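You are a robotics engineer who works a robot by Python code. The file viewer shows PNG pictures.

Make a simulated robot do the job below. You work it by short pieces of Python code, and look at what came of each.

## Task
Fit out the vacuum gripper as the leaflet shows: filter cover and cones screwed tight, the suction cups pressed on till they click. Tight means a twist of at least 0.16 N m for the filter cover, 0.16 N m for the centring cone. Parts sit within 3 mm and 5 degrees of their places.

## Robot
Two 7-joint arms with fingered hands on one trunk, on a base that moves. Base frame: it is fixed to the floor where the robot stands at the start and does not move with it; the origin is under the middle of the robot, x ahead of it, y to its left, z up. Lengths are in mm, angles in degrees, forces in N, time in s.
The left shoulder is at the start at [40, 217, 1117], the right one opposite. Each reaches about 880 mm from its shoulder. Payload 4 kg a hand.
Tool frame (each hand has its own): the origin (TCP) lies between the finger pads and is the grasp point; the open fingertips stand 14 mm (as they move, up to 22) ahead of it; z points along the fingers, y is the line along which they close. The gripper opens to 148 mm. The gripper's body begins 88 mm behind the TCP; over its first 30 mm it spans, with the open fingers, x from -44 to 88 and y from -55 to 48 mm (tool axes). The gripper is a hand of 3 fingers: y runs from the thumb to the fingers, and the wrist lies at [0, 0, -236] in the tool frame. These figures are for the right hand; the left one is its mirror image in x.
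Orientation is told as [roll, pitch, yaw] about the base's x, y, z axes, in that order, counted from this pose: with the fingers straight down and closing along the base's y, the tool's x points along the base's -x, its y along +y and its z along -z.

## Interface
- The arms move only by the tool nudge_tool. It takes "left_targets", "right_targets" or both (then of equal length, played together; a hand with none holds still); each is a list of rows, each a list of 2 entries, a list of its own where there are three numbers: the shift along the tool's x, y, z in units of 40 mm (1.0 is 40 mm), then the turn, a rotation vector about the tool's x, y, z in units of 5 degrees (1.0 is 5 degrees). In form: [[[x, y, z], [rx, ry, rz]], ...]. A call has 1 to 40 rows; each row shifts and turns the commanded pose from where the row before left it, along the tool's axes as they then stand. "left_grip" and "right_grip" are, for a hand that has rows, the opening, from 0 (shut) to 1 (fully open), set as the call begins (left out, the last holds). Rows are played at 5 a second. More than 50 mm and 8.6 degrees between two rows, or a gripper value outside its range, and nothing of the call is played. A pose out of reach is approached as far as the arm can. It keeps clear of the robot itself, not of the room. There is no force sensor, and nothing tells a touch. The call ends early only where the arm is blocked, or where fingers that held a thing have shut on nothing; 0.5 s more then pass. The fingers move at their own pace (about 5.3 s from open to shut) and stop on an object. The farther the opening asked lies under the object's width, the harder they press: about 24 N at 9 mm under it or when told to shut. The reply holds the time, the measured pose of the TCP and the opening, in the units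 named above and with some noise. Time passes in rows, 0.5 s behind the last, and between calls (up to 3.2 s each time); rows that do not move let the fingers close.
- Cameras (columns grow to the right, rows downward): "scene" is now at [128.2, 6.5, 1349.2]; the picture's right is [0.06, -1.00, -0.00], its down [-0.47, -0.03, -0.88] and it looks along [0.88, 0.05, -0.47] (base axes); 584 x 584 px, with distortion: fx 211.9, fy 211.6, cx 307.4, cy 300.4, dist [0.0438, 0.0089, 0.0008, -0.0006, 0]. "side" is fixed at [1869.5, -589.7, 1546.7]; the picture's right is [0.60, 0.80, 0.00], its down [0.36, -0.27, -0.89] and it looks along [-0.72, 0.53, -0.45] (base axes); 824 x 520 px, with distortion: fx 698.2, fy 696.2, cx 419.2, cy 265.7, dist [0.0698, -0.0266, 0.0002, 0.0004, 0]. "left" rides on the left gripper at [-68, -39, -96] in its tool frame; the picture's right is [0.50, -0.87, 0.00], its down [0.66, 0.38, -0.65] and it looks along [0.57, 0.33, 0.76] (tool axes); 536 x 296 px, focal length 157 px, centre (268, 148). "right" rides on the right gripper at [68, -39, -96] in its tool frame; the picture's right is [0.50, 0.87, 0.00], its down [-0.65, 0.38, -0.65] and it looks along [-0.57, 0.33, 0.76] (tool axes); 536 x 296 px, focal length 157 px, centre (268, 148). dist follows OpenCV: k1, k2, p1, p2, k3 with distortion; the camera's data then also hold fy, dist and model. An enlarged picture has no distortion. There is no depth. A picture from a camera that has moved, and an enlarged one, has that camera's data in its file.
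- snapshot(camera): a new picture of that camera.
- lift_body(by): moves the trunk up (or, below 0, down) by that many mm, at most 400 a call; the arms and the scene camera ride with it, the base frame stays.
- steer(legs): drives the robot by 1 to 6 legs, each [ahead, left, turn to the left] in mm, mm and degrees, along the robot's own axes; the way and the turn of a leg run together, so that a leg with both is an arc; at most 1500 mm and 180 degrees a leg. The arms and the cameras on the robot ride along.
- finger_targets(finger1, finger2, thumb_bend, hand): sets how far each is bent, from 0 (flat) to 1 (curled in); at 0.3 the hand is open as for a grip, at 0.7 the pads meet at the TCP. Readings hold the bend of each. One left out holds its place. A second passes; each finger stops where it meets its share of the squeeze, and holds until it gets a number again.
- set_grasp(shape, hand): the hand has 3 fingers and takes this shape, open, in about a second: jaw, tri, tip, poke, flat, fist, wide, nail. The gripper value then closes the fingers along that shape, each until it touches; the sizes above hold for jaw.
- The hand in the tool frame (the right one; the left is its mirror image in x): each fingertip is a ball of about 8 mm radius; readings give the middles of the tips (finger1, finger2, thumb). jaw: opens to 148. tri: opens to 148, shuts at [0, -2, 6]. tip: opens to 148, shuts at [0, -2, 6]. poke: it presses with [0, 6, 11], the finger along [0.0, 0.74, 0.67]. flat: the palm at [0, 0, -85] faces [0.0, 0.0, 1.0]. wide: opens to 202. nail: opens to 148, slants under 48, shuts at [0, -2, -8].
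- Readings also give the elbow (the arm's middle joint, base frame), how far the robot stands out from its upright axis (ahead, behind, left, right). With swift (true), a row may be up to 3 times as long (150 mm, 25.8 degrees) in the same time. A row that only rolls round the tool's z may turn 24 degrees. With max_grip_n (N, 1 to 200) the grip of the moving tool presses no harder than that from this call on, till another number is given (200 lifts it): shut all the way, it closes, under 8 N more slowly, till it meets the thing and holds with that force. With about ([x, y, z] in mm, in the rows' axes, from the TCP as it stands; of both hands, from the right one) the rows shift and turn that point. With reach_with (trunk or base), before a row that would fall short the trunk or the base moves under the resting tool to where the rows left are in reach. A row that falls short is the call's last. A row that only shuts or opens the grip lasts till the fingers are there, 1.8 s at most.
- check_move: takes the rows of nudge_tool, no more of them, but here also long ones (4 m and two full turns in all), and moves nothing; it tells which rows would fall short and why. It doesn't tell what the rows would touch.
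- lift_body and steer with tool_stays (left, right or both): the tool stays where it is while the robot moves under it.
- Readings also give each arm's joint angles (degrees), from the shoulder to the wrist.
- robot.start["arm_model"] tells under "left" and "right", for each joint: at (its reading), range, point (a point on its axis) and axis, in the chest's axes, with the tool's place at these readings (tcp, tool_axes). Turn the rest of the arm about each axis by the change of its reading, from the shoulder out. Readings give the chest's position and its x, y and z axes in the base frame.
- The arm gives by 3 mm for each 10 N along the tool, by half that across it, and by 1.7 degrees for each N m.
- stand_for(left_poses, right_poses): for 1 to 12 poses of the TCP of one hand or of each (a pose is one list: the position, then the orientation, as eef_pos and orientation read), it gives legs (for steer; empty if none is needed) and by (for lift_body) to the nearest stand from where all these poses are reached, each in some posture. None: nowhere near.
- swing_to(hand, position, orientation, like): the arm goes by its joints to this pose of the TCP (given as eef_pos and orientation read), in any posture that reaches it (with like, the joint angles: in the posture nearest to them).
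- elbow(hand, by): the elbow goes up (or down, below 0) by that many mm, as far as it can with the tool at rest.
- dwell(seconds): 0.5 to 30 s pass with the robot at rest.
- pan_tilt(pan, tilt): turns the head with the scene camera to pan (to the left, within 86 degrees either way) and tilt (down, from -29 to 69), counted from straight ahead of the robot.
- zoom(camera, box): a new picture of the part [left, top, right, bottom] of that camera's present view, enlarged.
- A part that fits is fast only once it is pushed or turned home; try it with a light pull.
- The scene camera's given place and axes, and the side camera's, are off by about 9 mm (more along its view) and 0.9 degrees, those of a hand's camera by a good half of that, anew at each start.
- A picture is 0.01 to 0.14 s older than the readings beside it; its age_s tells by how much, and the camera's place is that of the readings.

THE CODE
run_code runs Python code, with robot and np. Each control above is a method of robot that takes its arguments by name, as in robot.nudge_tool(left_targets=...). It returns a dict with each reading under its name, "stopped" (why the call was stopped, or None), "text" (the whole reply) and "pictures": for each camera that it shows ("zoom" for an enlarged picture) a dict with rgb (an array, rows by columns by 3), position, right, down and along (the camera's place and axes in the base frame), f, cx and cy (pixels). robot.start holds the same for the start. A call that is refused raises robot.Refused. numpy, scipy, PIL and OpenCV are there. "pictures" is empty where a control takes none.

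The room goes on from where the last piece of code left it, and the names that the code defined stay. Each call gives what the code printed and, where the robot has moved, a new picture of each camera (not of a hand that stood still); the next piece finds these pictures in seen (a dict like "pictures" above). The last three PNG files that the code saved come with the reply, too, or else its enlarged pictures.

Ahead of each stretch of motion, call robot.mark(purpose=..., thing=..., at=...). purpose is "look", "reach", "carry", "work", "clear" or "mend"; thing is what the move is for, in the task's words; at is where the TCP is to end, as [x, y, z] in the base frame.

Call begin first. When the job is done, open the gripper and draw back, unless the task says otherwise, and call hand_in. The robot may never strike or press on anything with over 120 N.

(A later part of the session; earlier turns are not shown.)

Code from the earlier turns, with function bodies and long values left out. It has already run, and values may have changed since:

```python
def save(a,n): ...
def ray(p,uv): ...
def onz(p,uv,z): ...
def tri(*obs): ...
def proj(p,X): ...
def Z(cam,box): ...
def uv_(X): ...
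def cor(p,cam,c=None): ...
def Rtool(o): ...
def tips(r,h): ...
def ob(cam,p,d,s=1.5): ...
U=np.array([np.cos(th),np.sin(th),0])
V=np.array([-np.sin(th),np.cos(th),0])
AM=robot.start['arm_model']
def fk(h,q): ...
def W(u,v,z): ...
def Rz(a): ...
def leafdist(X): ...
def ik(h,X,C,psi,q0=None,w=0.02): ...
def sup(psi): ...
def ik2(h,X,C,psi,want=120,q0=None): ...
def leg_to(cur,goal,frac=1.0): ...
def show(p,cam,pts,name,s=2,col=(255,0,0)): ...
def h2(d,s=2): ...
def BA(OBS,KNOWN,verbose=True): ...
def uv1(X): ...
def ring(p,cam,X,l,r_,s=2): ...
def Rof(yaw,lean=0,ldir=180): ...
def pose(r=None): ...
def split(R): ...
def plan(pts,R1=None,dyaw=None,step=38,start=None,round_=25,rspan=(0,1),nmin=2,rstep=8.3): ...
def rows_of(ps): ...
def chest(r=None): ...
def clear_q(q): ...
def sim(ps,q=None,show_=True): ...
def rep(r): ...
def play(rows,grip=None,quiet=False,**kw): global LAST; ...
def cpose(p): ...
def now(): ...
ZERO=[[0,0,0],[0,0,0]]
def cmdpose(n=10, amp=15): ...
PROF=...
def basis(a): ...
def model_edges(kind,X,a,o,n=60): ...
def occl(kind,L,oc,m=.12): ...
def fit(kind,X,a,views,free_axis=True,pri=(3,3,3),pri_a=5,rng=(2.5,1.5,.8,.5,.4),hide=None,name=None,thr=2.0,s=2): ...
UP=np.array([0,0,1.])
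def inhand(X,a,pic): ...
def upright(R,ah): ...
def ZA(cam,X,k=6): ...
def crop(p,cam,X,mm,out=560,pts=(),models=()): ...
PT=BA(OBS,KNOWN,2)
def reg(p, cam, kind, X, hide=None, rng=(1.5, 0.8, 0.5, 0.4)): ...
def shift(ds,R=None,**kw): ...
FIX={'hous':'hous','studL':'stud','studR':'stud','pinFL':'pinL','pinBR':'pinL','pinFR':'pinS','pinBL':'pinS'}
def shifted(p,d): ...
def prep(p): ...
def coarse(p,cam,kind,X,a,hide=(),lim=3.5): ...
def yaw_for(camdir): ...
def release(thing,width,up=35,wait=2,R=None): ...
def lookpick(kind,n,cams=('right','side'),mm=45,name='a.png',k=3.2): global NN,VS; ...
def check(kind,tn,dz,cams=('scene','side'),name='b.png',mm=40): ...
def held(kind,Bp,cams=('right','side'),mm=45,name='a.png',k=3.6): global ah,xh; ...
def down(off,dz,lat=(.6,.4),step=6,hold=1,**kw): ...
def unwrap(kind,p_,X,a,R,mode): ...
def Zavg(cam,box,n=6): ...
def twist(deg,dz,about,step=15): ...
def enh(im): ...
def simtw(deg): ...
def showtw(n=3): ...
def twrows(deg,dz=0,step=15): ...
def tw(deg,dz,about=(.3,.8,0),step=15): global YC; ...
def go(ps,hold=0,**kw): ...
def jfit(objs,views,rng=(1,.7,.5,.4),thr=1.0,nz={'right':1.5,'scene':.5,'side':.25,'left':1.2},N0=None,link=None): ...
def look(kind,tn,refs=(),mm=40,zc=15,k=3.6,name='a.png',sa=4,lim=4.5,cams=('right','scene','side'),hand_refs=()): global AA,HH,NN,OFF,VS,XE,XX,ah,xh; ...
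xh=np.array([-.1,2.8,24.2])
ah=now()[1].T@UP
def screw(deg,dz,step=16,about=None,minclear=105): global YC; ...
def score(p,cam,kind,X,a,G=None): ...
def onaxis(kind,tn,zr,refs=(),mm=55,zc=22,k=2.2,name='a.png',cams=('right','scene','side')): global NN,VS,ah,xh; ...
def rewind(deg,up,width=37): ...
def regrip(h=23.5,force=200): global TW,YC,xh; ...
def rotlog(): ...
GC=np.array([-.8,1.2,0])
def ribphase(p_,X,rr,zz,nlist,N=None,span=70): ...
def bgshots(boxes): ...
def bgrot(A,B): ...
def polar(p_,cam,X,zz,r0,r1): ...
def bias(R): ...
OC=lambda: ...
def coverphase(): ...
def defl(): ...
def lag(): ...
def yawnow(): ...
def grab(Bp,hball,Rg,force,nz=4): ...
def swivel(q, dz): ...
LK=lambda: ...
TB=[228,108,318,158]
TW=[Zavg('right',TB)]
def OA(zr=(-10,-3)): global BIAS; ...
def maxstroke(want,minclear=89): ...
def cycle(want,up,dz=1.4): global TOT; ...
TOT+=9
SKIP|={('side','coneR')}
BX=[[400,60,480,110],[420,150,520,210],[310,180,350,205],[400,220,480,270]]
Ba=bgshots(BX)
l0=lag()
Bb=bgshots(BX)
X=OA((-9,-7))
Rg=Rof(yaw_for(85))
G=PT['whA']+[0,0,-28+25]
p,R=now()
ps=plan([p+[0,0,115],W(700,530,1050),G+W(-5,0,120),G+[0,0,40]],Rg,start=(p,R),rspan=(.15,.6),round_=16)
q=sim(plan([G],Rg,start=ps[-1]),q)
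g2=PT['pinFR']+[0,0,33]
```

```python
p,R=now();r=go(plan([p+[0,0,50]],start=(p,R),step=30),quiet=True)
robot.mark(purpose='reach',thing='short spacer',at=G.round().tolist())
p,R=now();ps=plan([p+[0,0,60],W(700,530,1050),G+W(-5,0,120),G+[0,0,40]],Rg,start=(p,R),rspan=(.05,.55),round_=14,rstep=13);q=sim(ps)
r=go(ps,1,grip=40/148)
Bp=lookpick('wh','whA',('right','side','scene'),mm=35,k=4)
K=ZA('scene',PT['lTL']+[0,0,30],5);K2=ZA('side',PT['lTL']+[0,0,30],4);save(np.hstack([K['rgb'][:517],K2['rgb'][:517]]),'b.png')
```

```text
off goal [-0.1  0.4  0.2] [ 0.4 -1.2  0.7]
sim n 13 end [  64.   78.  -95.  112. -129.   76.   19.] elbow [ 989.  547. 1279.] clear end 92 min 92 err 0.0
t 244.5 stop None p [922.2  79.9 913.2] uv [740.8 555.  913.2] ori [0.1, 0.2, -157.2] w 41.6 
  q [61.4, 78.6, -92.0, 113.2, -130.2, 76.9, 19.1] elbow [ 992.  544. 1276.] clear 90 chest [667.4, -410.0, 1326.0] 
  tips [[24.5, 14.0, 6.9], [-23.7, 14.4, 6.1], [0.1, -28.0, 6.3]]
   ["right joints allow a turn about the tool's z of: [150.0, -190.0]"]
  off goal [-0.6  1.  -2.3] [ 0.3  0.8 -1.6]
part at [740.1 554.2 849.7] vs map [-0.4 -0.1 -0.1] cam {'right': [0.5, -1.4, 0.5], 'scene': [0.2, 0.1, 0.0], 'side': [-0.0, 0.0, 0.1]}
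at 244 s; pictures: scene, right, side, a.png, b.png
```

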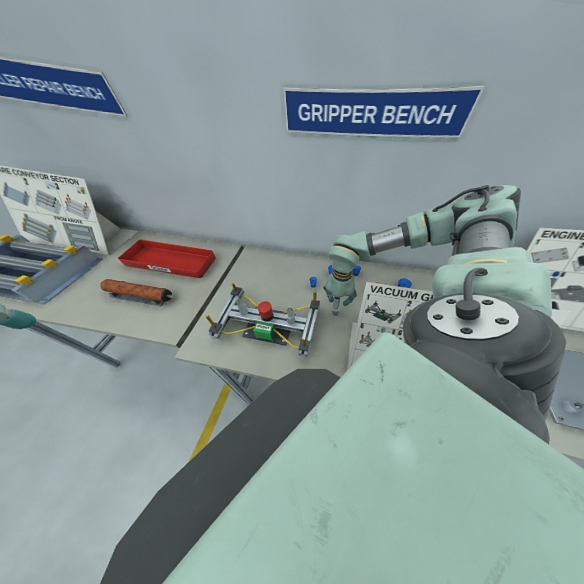

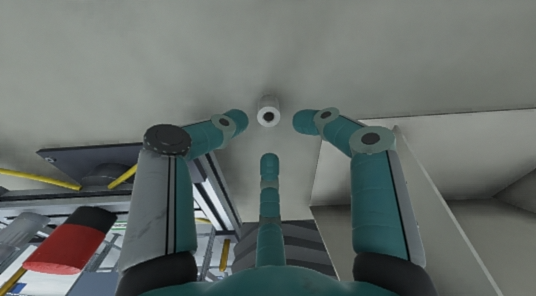

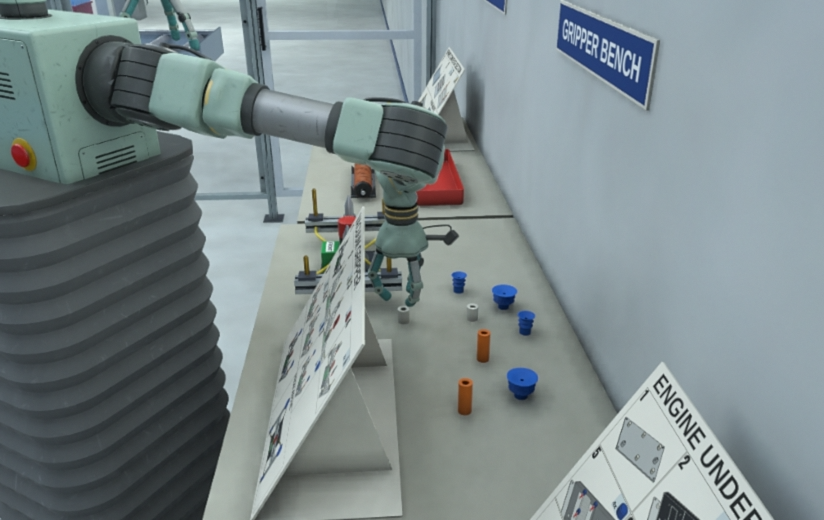

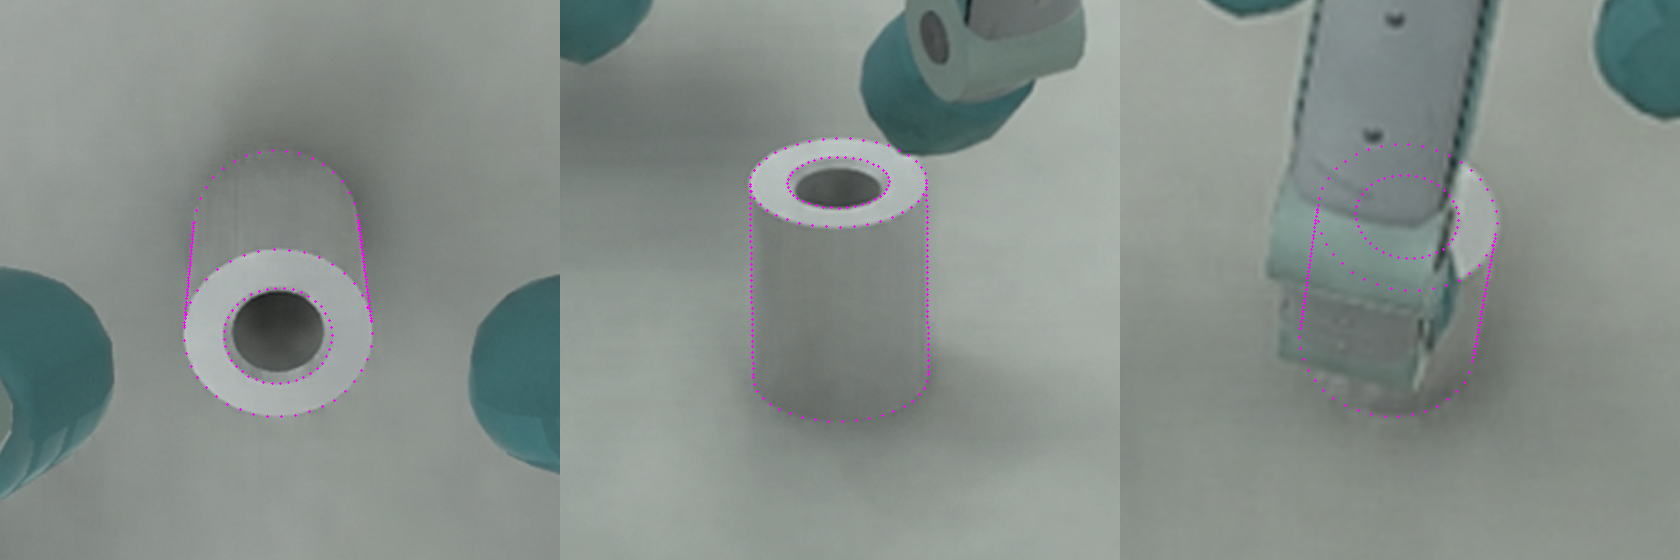

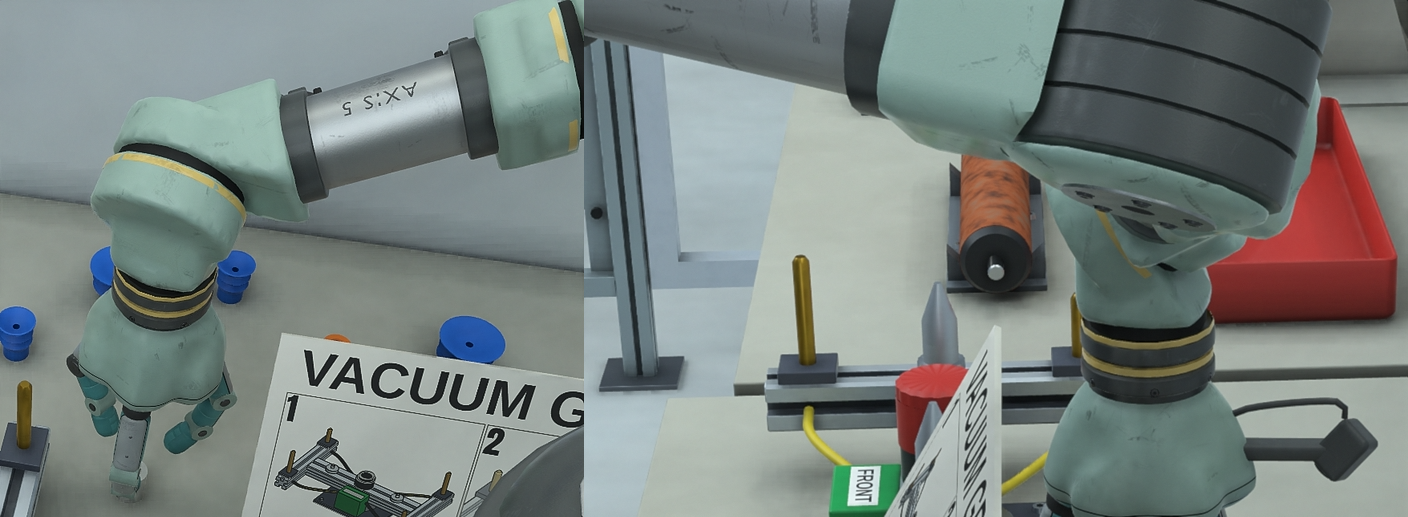

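```python
def held(kind,Bp,cams=('right','side'),mm=40,name='h.png',k=3.6):
    global xh,ah
    h=PROF[kind][-1][0];vs=[(ZA(c,Bp+[0,0,h/2],k if c=='right' else 6),c) for c in cams];p,R=now()
    Xp=p+R@GC;Xp[2]=Bp[2];o,d=ray(cor(vs[0][0],'right'),coarse(vs[0][0],'right',kind,Xp,UP,lim=4));Xr=o+d*((Xp-o)@d)
    o,d=ray(cor(vs[1][0],'side'),coarse(vs[1][0],'side',kind,Bp+NN['right'],UP,lim=3));X0=o+d*((Xr+NN['right']-o)@d)
    X,A,N=jfit([[kind,X0,UP,1.5,4]],vs,(1.5,1,.7,.5,.4),N0={'right':X0-Xr});xh,ah=R.T@(X[0]-p-N['right']),R.T@A[0]
    print('held at',uv1(X[0]),'xh',xh.round(1),'axis in hand',np.degrees(ah[:2]).round(1),'cam',{c:uv1(v).tolist() for c,v in N.items()})
    save(np.hstack([crop(shifted(p_,N[c_]),c_,X[0]+[0,0,h/2],mm,models=[(kind,X[0],A[0])])[0] for p_,c_ in vs]),name)
def lookpin(kind,tn,under=None,mm=45,zc=5,k=3.2,name='a.png',use=('right','side'),lim=3):
    global VS,XX,AA,HH,NN,xh,ah,OFF,XE
    T=PT[tn];cams=('right','side','scene');VS=[(ZA(c,T+[0,0,zc],k if c=='right' else 6),c) for c in cams];p,R=now();b=bias(R);Xp=p+R@xh;ap=R@ah
    o,d=ray(cor(VS[0][0],'right'),coarse(VS[0][0],'right',kind,Xp,ap,lim=lim));Xr=o+d*((Xp-o)@d)
    o,d=ray(cor(VS[1][0],'side'),coarse(VS[1][0],'side',kind,Xr+b,ap,lim=3));X0=o+d*((Xr+b-o)@d);n0=X0-Xr
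    ref=(FIX[under],PT[under]) if under else (FIX[tn],T);ps_=shifted(VS[0][0],n0)
    o,d2=ray(cor(ps_,'right'),coarse(ps_,'right',ref[0],ref[1],UP,[(kind,X0,ap)],lim=2.2));dn=ref[1]-(o+d2*((ref[1]-o)@d2))
    dp=d-d2*(d@d2);t=(dn@dp)/(dp@dp+.05);X0=X0+t*d;n0=n0+t*d
    objs=[[kind,X0,ap,2,4,'part']]+([[FIX[under],PT[under],UP,.25,.3,under]] if under else [])+[[FIX[tn],T,UP,.15,.01,tn]]
    X,A,NN=jfit(objs,[v for v in VS if v[1] in use],(1.2,.8,.5,.4),N0={'right':n0});XX,AA,HH=X[0],A[0],X[-1];OFF=np.array([(XX-HH)@U,(XX-HH)@V,(XX-HH)[2]]);XE=X
    xn=R.T@(XX-p-NN['right'])
    print('part-target',OFF.round(2),'coarse',uv1(X0-T),'tilt',np.degrees([AA@U,AA@V]).round(1),'| refs',[uv1(X[i]-objs[i][1]).tolist() for i in range(1,len(objs))],'| cam',{c:uv1(n).tolist() for c,n in NN.items()},'| moved in hand',uv1(R@(xn-xh)),'xh',xn.round(1),np.degrees((R.T@AA)[:2]).round(1))
    xh,ah=xn,R.T@AA;NN.setdefault('scene',W(.4,.1,-.2))
    save(np.hstack([crop(shifted(p_,NN[c_]),c_,T+[0,0,zc],mm,models=[(objs[i][0],X[i],A[i]) for i in range(len(objs))])[0] for p_,c_ in VS]),name)
r=grab(Bp,18.5,Rg,12,4);held('wh',Bp)
assert 17<r['right_gripper_width']<24 and np.linalg.norm(ah[:2])<.1
p,R=now();Rp=upright(Rof(yaw_for(120)),ah);goal=PT['pinFR']+[0,0,7]-Rp@xh-bias(Rp)
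ps=plan([p+W(-3,0,125),W(705,460,1040),goal+W(5,8,45),goal],Rp,start=(p,R),rspan=(.35,.85),round_=16);sim(ps)
robot.mark(purpose='carry',thing='short spacer',at=(goal-[0,0,46]).round().tolist())
r=go(ps,2);lookpin('wh','pinFR')
```

```text
off goal [ 1.8 -0.7  1. ] [ 3.8 -0.5  3. ]
t 247.5 stop None p [921.8  82.4 873.9] uv [739.1 556.9 873.9] ori [-0.1, -0.3, -156.7] w 19.4 
  q [59.8, 75.7, -96.4, 108.4, -129.6, 69.1, 21.2] elbow [ 979.  545. 1266.] clear 76 chest [667.4, -409.8, 1326.3] 
  tips [[15.7, 9.7, 4.8], [-12.2, 6.4, 5.7], [0.4, -16.4, 5.2]]
   ["right joints allow a turn about the tool's z of: [160.0, -200.0]"]
held at [741.3 555.9 850.5] xh [ 1.2  1.6 23.3] axis in hand [ 1.9 -0.7] cam {'right': [-0.2, -0.4, 1.1], 'side': [0.0, 0.0, -0.0]}
sim n 12 end [  73.   57.  -96.  141. -146.  104.   20.] elbow [ 853.  564. 1258.] clear end 133 min 81 err 0.0
t 250.5 stop None p [753.4 -36.5 990.5] uv [659.  367.  990.5] ori [-0.4, 2.1, -121.7] w 19.3 
  q [73.7, 56.6, -95.5, 142.7, -145.8, 105.5, 20.4] elbow [ 850.  564. 1258.] clear 137 chest [665.1, -411.4, 1326.1] 
  tips [[15.7, 9.7, 4.8], [-12.4, 7.8, 5.0], [0.4, -16.4, 5.2]]
   ["right joints allow a turn about the tool's z of: [170.0, -220.0]"]
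  off goal [-1.8 -2.2  1.8] [-1.2 -3.   2. ]
part-target [-1.56 -2.39  8.53] coarse [-1.6 -2.7  8.1] tilt [ 0.3 -0.8] | refs [[0.0, -0.0, -0.0]] | cam {'right': [-0.1, -0.9, 0.2], 'side': [-0.0, 0.2, 0.0]} | moved in hand [-0.2  0.3  0.3] xh [ 1.5  1.4 23. ] [ 1.3 -0.1]
at 251 s; pictures: scene, right, side, h.png, a.png
```

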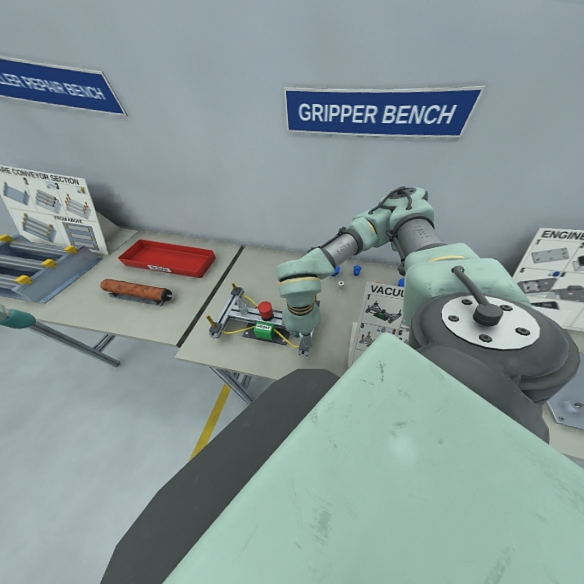

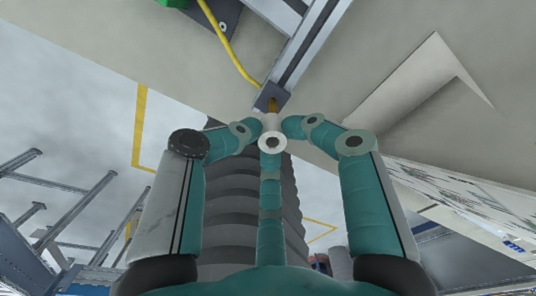

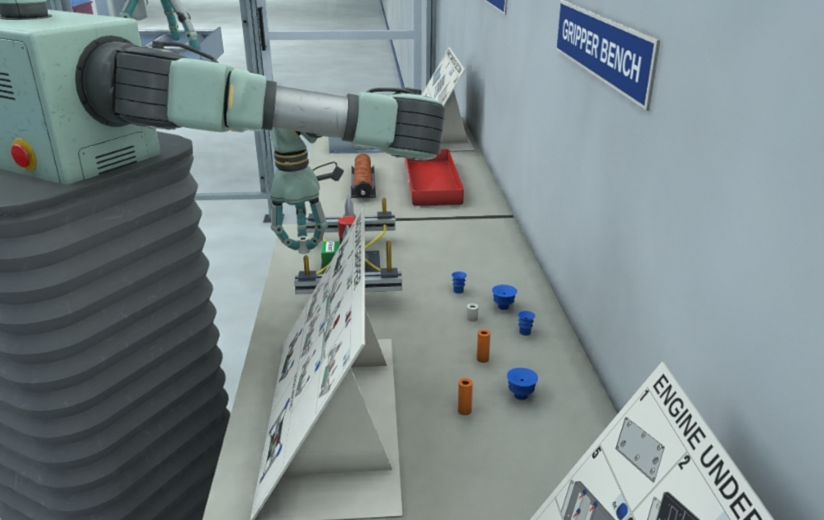

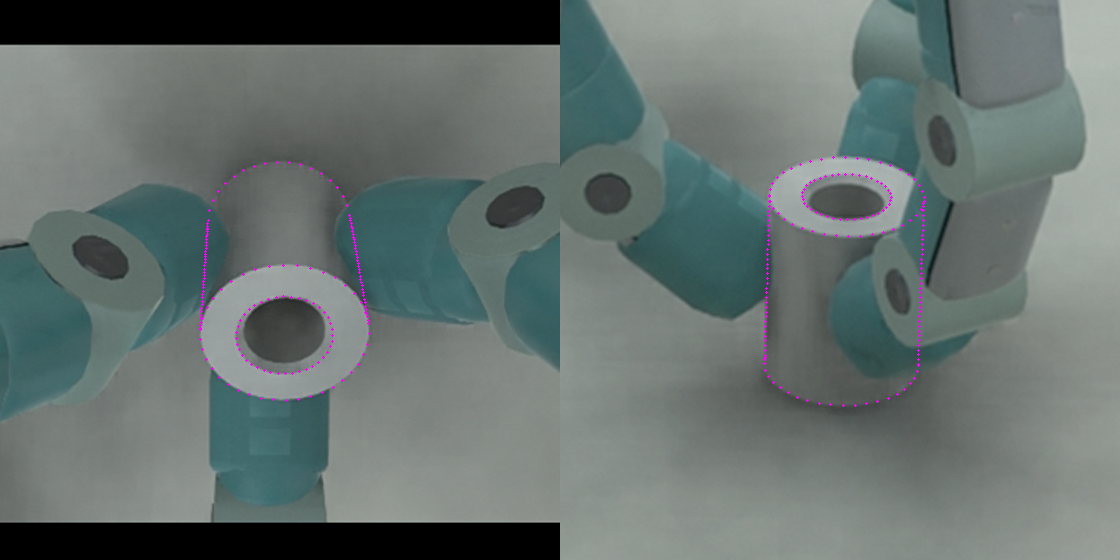

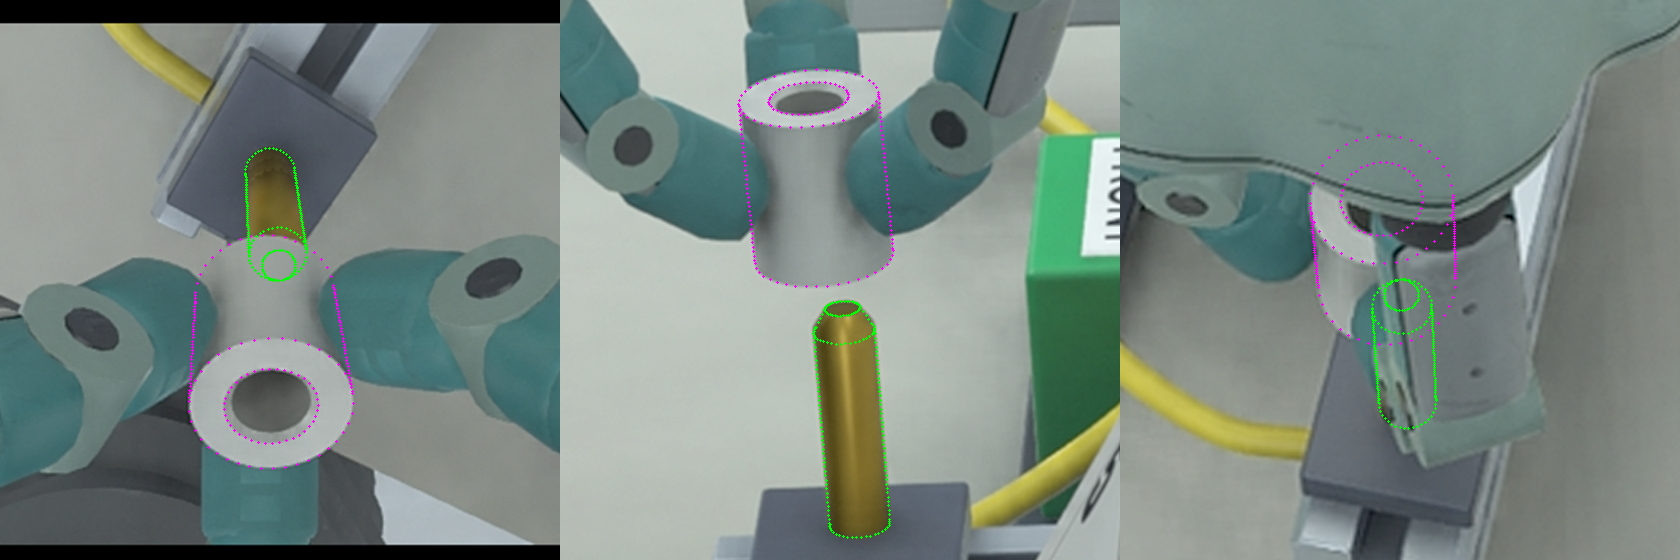

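```python
lookpin('wh','pinFR')
```

```text
part-target [-1.56 -2.39  8.54] coarse [-1.9 -2.6  8. ] tilt [ 0.3 -0.8] | refs [[0.0, -0.0, -0.0]] | cam {'right': [-0.1, -1.0, 0.2], 'side': [-0.0, 0.2, 0.0]} | moved in hand [-0.  0.  0.] xh [ 1.5  1.4 23. ] [ 1.3 -0.1]
at 251 s; pictures: a.png
```

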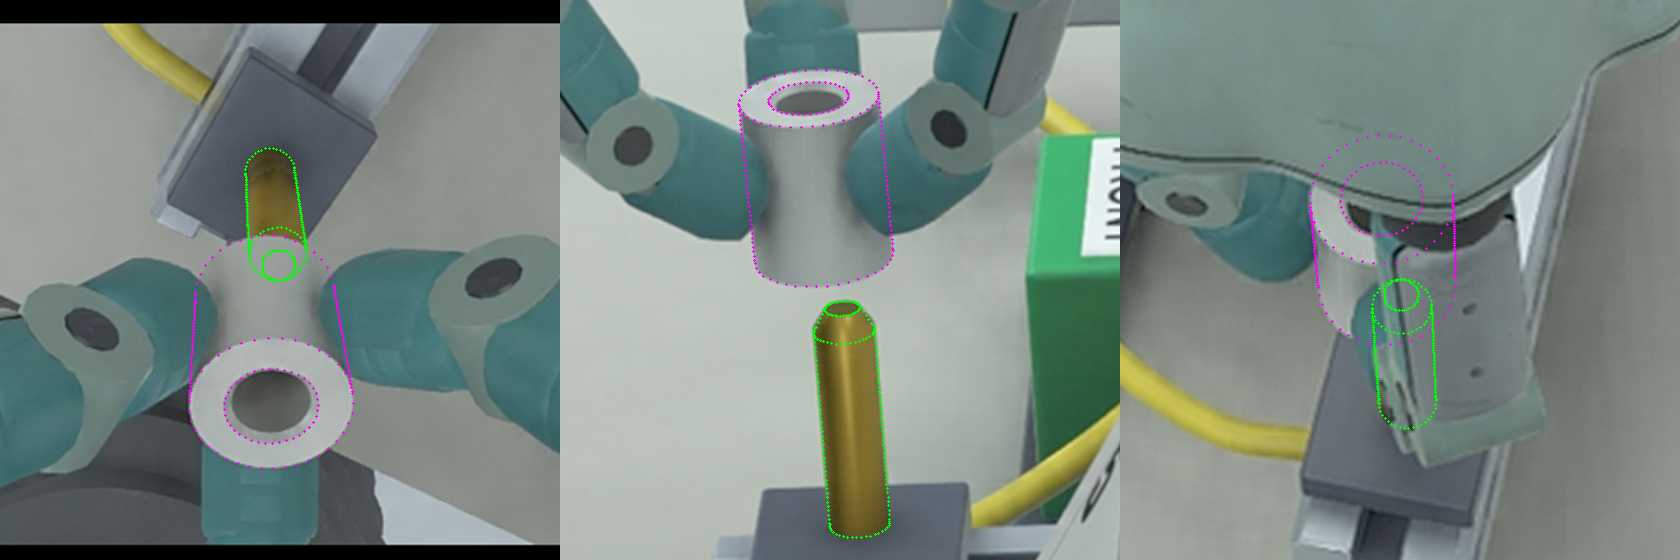

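```python
down(OFF*[.8,.8,1],13,lat=(.7,.3),step=5,hold=0)
lookpin('wh','pinFR')
```

```text
t 251.6 stop None p [757.8 -34.  978. ] uv [661.4 371.5 978. ] ori [-0.4, 2.1, -121.7] w 19.3 
  q [72.1, 57.3, -96.2, 141.6, -147.2, 103.9, 19.9] elbow [ 858.  561. 1253.] clear 128 chest [665.2, -411.3, 1326.1] 
  tips [[15.7, 9.7, 4.8], [-12.4, 7.8, 5.0], [0.4, -16.4, 5.2]]
   ["right joints allow a turn about the tool's z of: [170.0, -220.0]"]
part-target [ 0.51  1.3  -2.58] coarse [ 0.7  1.1 -3. ] tilt [ 0.4 -0.5] | refs [[0.0, -0.1, 0.0]] | cam {'right': [-1.5, -0.7, 1.0], 'side': [0.0, 0.2, -0.0]} | moved in hand [ 0.1 -0.2 -0.2] xh [ 1.3  1.4 23.2] [ 1.5 -0. ]
at 252 s; pictures: scene, right, side, a.png
```

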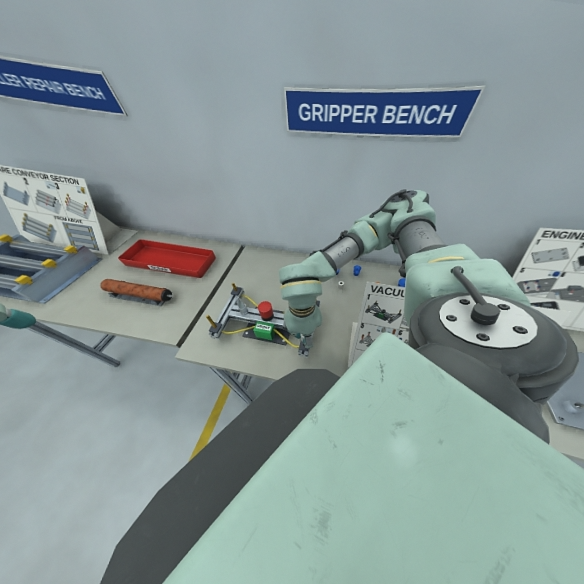

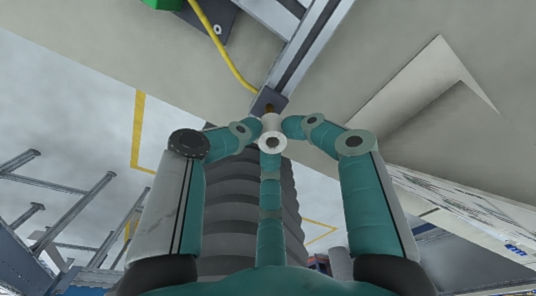

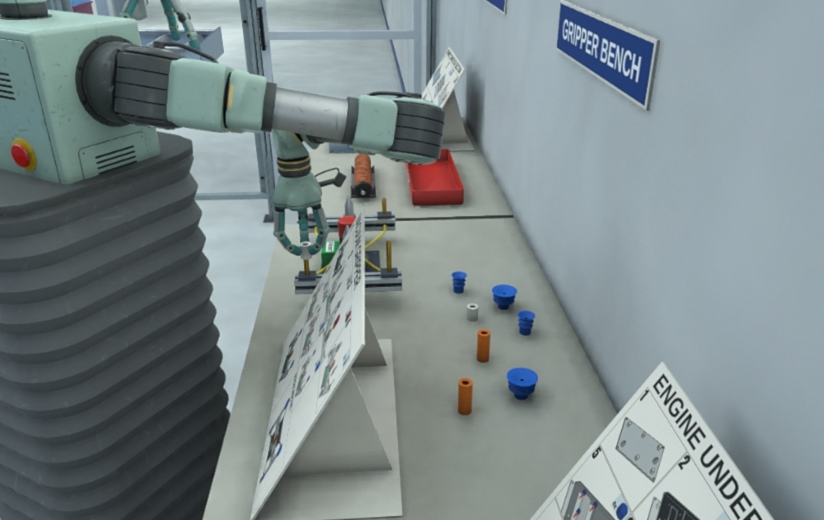

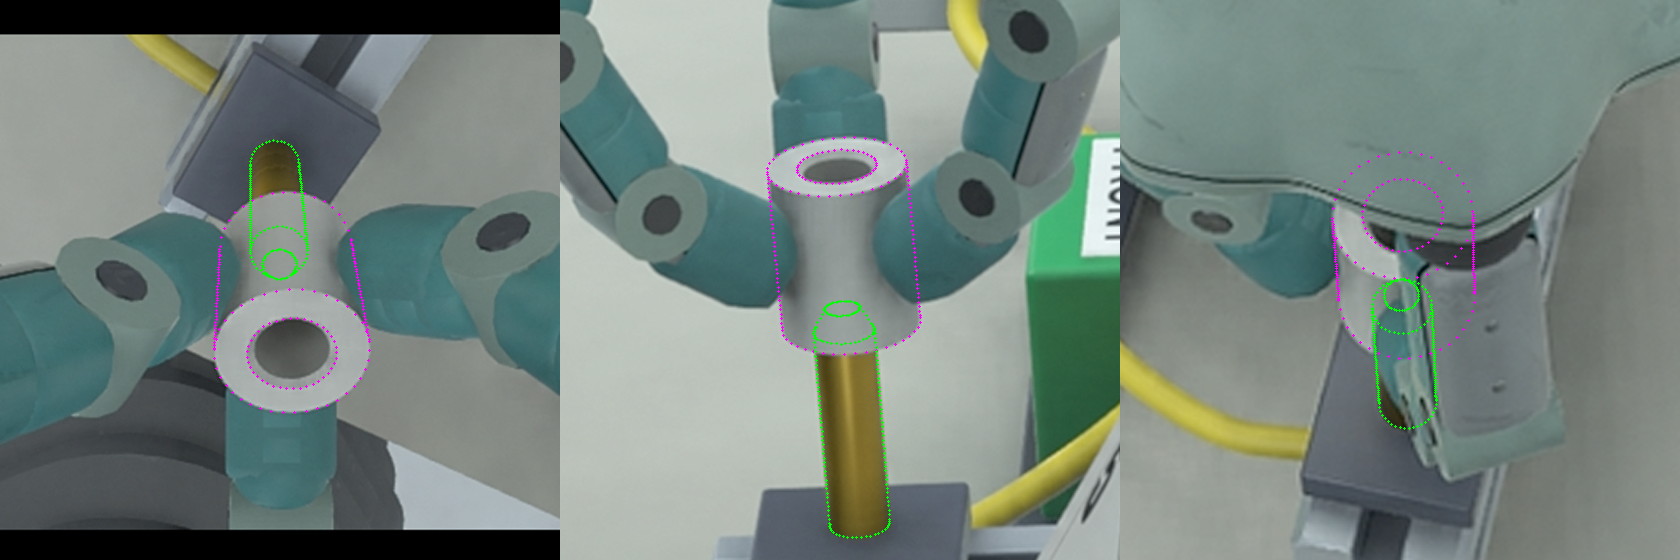

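```python
down(OFF*[.6,.6,1],36.2,lat=(.7,.3),step=8,hold=1)
X=onaxis('wh','pinFR',(-42,-25),zc=-20,mm=45,k=3)
```

```text
t 253.2 stop None p [756.2 -35.1 943.1] uv [660.6 369.7 943.1] ori [-0.5, 2.1, -121.7] w 20.0 
  q [67.1, 56.0, -98.2, 138.1, -151.9, 100.4, 20.8] elbow [ 857.  559. 1234.] clear 102 chest [665.5, -411.9, 1326.1] 
  tips [[15.7, 9.7, 4.8], [-12.4, 7.8, 5.0], [0.0, -15.1, 5.4]]
   ["right joints allow a turn about the tool's z of: [170.0, -220.0]"]
on axis: scan z -39.2 fit [ -0.3  -0.4 -38.9] tilt [-0.  -0.2] xh [ 1.5  1.6 22.2] {'right': [-0.8, -1.6, 0.5], 'scene': [0.4, 0.2, -0.0], 'side': [-0.0, 0.2, -0.0]}
at 253 s; pictures: scene, right, side, a.png
```

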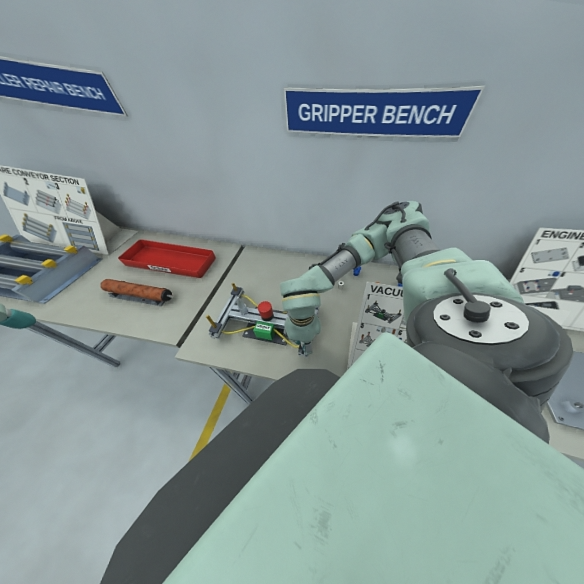

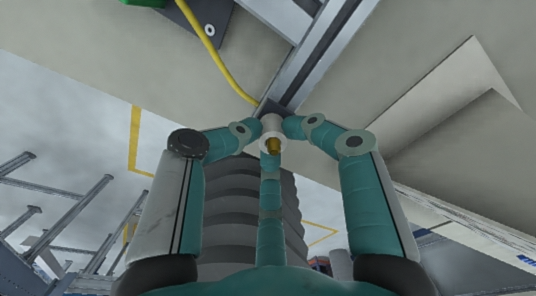

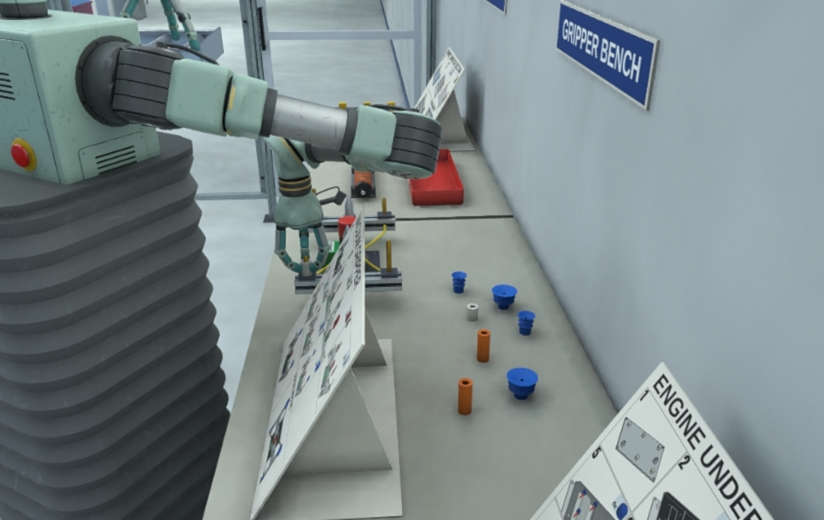

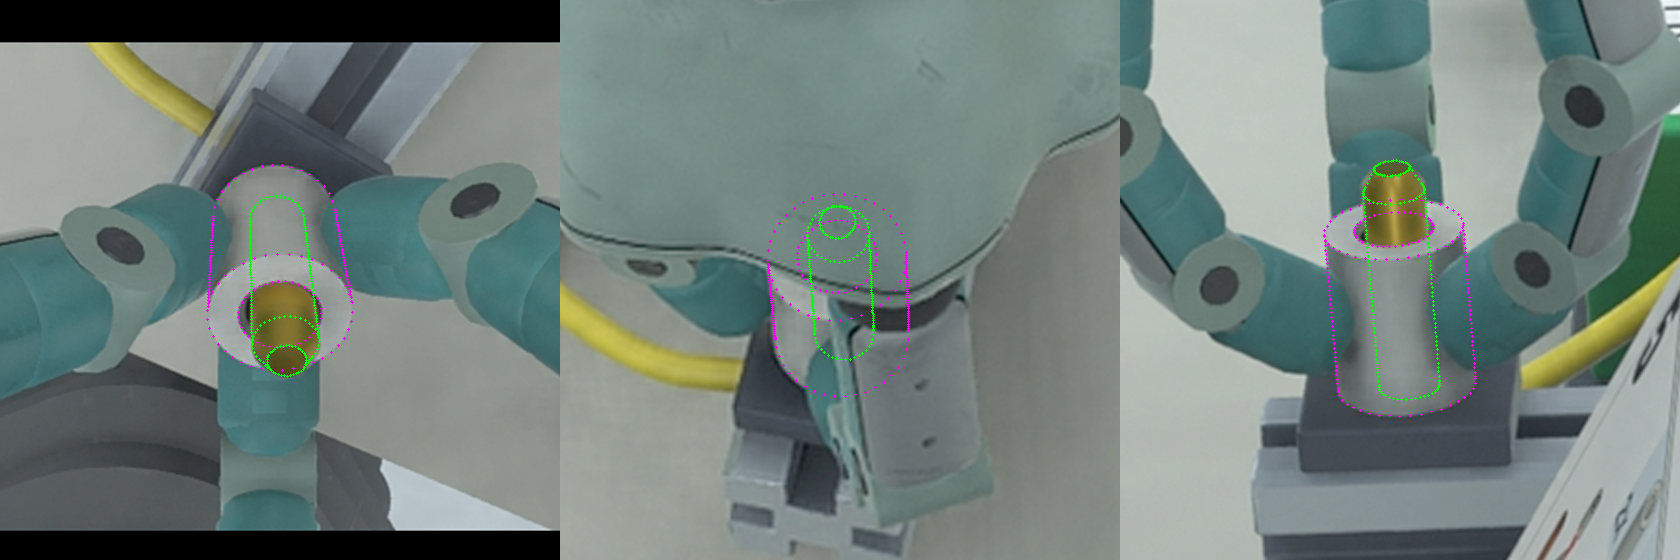

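```python
p,R=now()
def Gof(n,kind,hball): return PT[n]-[0,0,PROF[kind][-1][0]]+[0,0,hball+5.5]
G=Gof('whB','wh',18.5);print(uv1(G))
for cd in (120,):
    Rg=Rof(yaw_for(cd))
    ps=plan([p+[0,0,35]],start=(p,R));q=sim(ps)
    ps=plan([W(668,400,1020),W(725,620,1022),G+[0,0,100],G+[0,0,40]],Rg,start=ps[-1]);q=sim(ps,q)
    print([uv1(x[0]).round().tolist() for x in ps])
    ps=plan([G],Rg,start=ps[-1]);q1=sim(ps,q)
    for cd2 in (120,240,0):
        Rp=Rof(yaw_for(cd2));goal=PT['pinBL']+[0,0,7+23]
        ps2=plan([G+[0,0,110],W(500,620,1025),goal+[0,0,35],goal],Rp,start=ps[-1],rspan=(.25,.85),round_=16);q=sim(ps2,q1)
        ps2=plan([goal-[0,0,46]],start=ps2[-1]);q=sim(ps2,q)
print(AM['right']['range'])
for n in PT: print(n,uv1(PT[n]))
```

```text
[741.5 686.6 873.6]
sim n 3 end [  71.   57.  -96.  140. -147.  103.   19.] elbow [ 855.  560. 1252.] clear end 125 min 107 err 0.0
sim n 13 end [  69.   73.  -96.   81. -113.   75.  -46.] elbow [ 954.  556. 1275.] clear end 164 min 134 err 0.0
[[660.0, 371.0, 977.0], [662.0, 379.0, 988.0], [668.0, 399.0, 1009.0], [676.0, 432.0, 1019.0], [686.0, 468.0, 1021.0], [695.0, 503.0, 1021.0], [704.0, 539.0, 1021.0], [713.0, 574.0, 1021.0], [722.0, 609.0, 1019.0], [730.0, 642.0, 1005.0], [737.0, 670.0, 982.0], [741.0, 685.0, 950.0], [742.0, 686.0, 926.0], [742.0, 687.0, 914.0]]
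sim n 3 end [  64.   70.  -96.   76. -110.   68.  -45.] elbow [ 940.  555. 1256.] clear end 146 min 146 err 0.0
sim n 17 end [  82.   19.  -93.   46. -121.   96.  -36.] elbow [ 632.  473. 1273.] clear end 223 min 152 err 0.0
sim n 3 end [  77.   17.  -92.   40. -120.   91.  -37.] elbow [ 624.  459. 1245.] clear end 214 min 214 err 0.0
sim n 22 end [  85.   19. -103.   46. -110.   91. -153.] elbow [ 629.  473. 1289.] clear end 233 min 153 err 0.0
sim n 3 end [  80.   17. -103.   40. -110.   87. -155.] elbow [ 621.  459. 1258.] clear end 223 min 223 err 0.0
sim n 22 end [  77.   19.  -81.   46. -134.  103.   81.] elbow [ 634.  470. 1253.] clear end 210 min 153 err 0.0
sim n 3 end [  73.   17.  -79.   40. -134.   98.   80.] elbow [ 627.  455. 1228.] clear end 204 min 204 err 0.0
[[-66.0, 170.0], [-23.0, 147.0], [-147.0, 147.0], [2.0, 144.0], [-164.0, 164.0], [-164.0, 164.0], [-172.0, 172.0]]
bFL [243.5 276.3 850. ]
bigA [702.4 755.1 887.3]
bigB [988.3 727.7 887.4]
cone1 [625.6 601.2 921.7]
cone2 [806.2 594.6 921.6]
filt [758.2 489.8 891.7]
hous [512.2 452.5 942. ]
l1t1 [ 259.7   64.3 1305. ]
lBL [804.2 337.9 853. ]
lTL [ 804.6  486.5 1114.3]
lt0 [ 307.7  437.4 1099.3]
lt1 [ 185.2  361.5 1098.9]
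lt2 [ 312.2  293.9 1099.5]
or1 [879.3 684.1 904.4]
or2 [1019.5  631.8  905. ]
pinBL [363.6 533.7 959. ]
pinBR [662.4 531.4 985.6]
pinFL [361.8 374.2 985.9]
pinFR [661.  371.7 959. ]
r1t0 [ 539.1  188.9 1326.9]
r1t1 [ 484.6  320.4 1326.3]
r1t2 [ 625.4  300.8 1326.7]
red [945.4 638.3 883.4]
rt0 [ 355.4  107.3 1121.7]
rt1 [ 476.5  183.3 1121.6]
rt2 [ 481.4   40.3 1122.2]
scrFL [443.7 400.4 861.7]
scrFR [579.2 399.4 860.7]
smA [629.  675.6 887.6]
smB [799.1 776.9 887.6]
studL [427.2 453.5 928.5]
studR [596.9 452.3 928.3]
whA [740.5 554.2 877.8]
whB [741.5 686.6 877.6]
cover [512.2 452.5 934.4]
coneL [427.2 453.5 920.1]
coneR [596.9 452.3 920. ]
at 253 s; pictures: none, as the robot has not moved
```

```python
PT['spFR']=np.r_[PT['pinFR'][:2],919.8];FIX['spFR']='wh'
release('short spacer',40,up=40)
Rg=Rof(yaw_for(120));G=Gof('whB','wh',18.5)
robot.mark(purpose='reach',thing='short spacer',at=G.round().tolist())
go(plan([W(668,400,1022),W(725,620,1022),G+[0,0,100],G+[0,0,40]],Rg,start=now()),1)
check('wh','pinFR',-39.2)
Bp=lookpick('wh','whB')
```

```text
t 259.4 stop None p [990.3 189.7 913.1] uv [740.6 684.2 913.1] ori [-0.1, -0.3, -122.0] w 40.0 
  q [68.8, 73.6, -95.2, 82.2, -113.6, 75.1, -44.8] elbow [ 959.  556. 1276.] clear 165 chest [667.0, -409.4, 1325.1] 
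  tips [[24.5, 13.8, 5.8], [-23.7, 14.3, 6.5], [0.6, -28.7, 5.6]]
   ["right joints allow a turn about the tool's z of: [220.0, -130.0]"]
  off goal [-2.  -0.8 -1.5] [-0.9 -2.3 -0.5]
seat wh pinFR [ -0.6  -0.6 -39.1] z 919.9 tilt [0.1 0.1] [0.3, 0.3]
part at [741.5 686.5 849.6] vs map [-0.1 -0.  -0. ] cam {'right': [0.1, -1.1, 0.4], 'side': [0.0, 0.0, 0.0]}
at 259 s; pictures: scene, right, side, b.png, a.png
```

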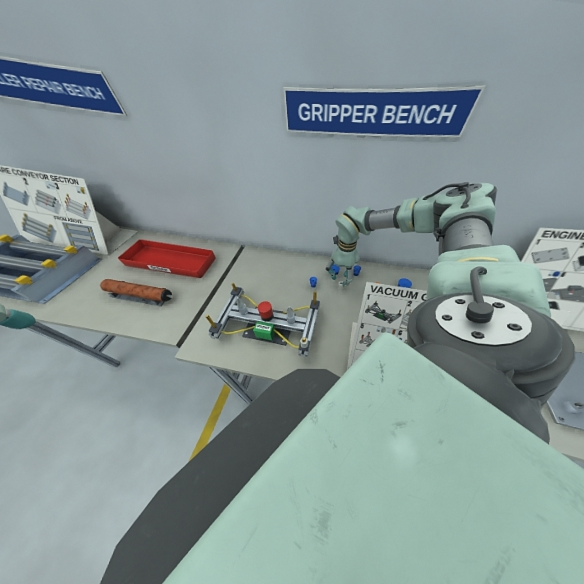

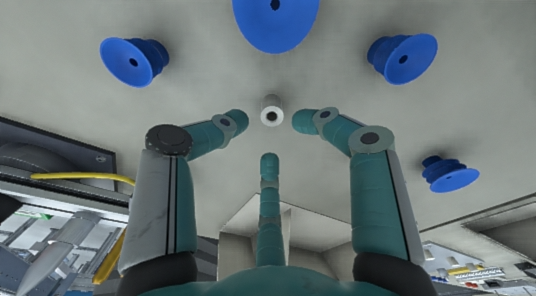

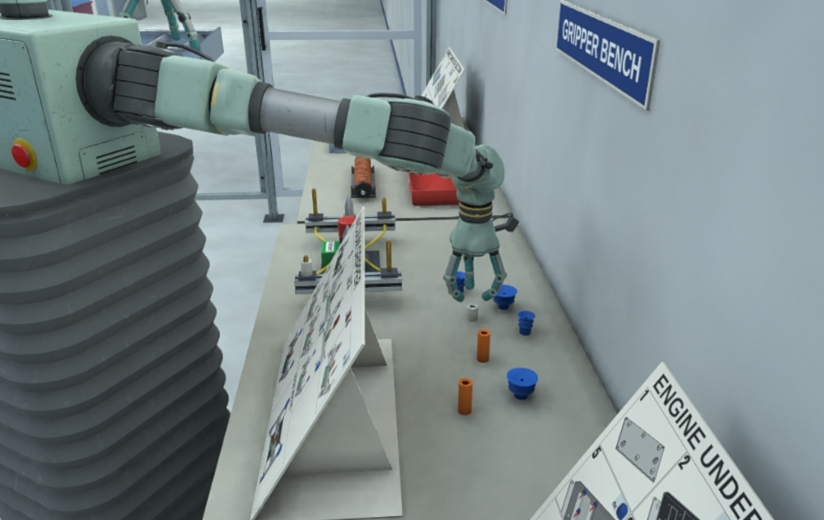

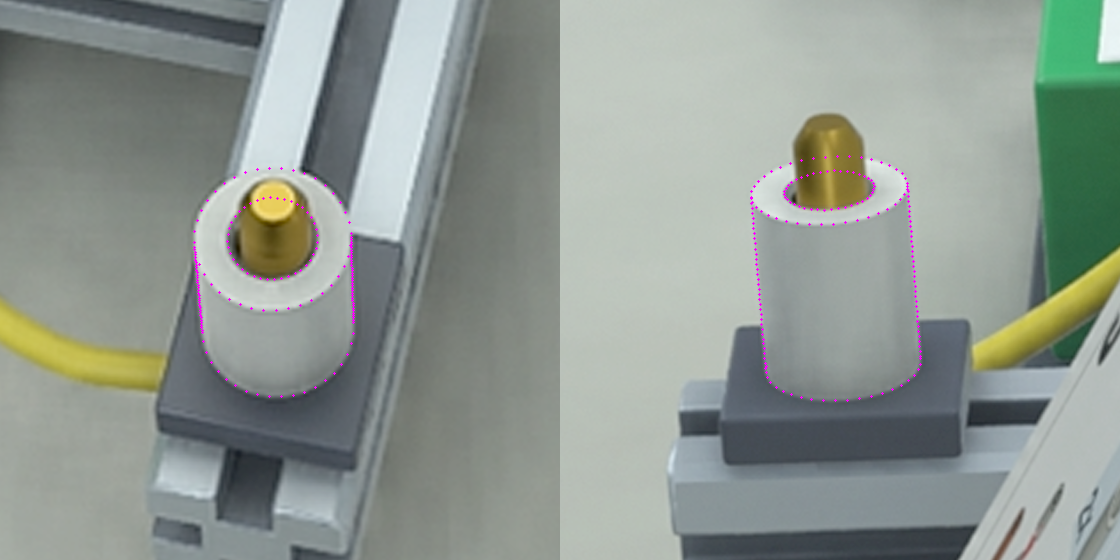

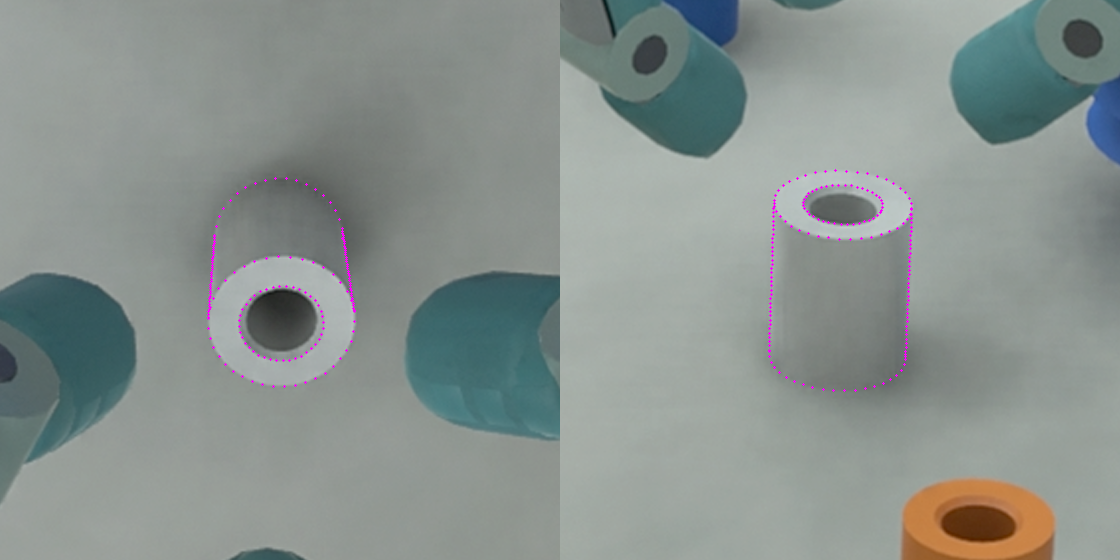

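```python
PT['spFR']=PT['pinFR']+W(-.5,-.5,-39.1)
grab(Bp,18.5,Rg,12)
held('wh',Bp)
```

```text
off goal [ 2.  -1.  -0.5] [ 2.6 -1.3  0.6]
t 262.3 stop None p [993.7 191.3 873.9] uv [742.7 687.4 873.9] ori [-0.2, 0.0, -122.0] w 18.2 
  q [63.7, 70.9, -95.0, 77.7, -111.5, 68.7, -44.2] elbow [ 947.  555. 1259.] clear 148 chest [667.0, -409.3, 1325.0] 
  tips [[15.0, 8.7, 5.1], [-14.1, 7.9, 6.1], [-0.5, -15.9, 5.5]]
   ["right joints allow a turn about the tool's z of: [220.0, -130.0]"]
held at [742.8 687.3 850.1] xh [ 0.1  1.3 23.7] axis in hand [0.1 0.6] cam {'right': [-0.5, -0.6, 1.0], 'side': [0.0, 0.0, -0.0]}
at 262 s; pictures: scene, right, side, h.png
```

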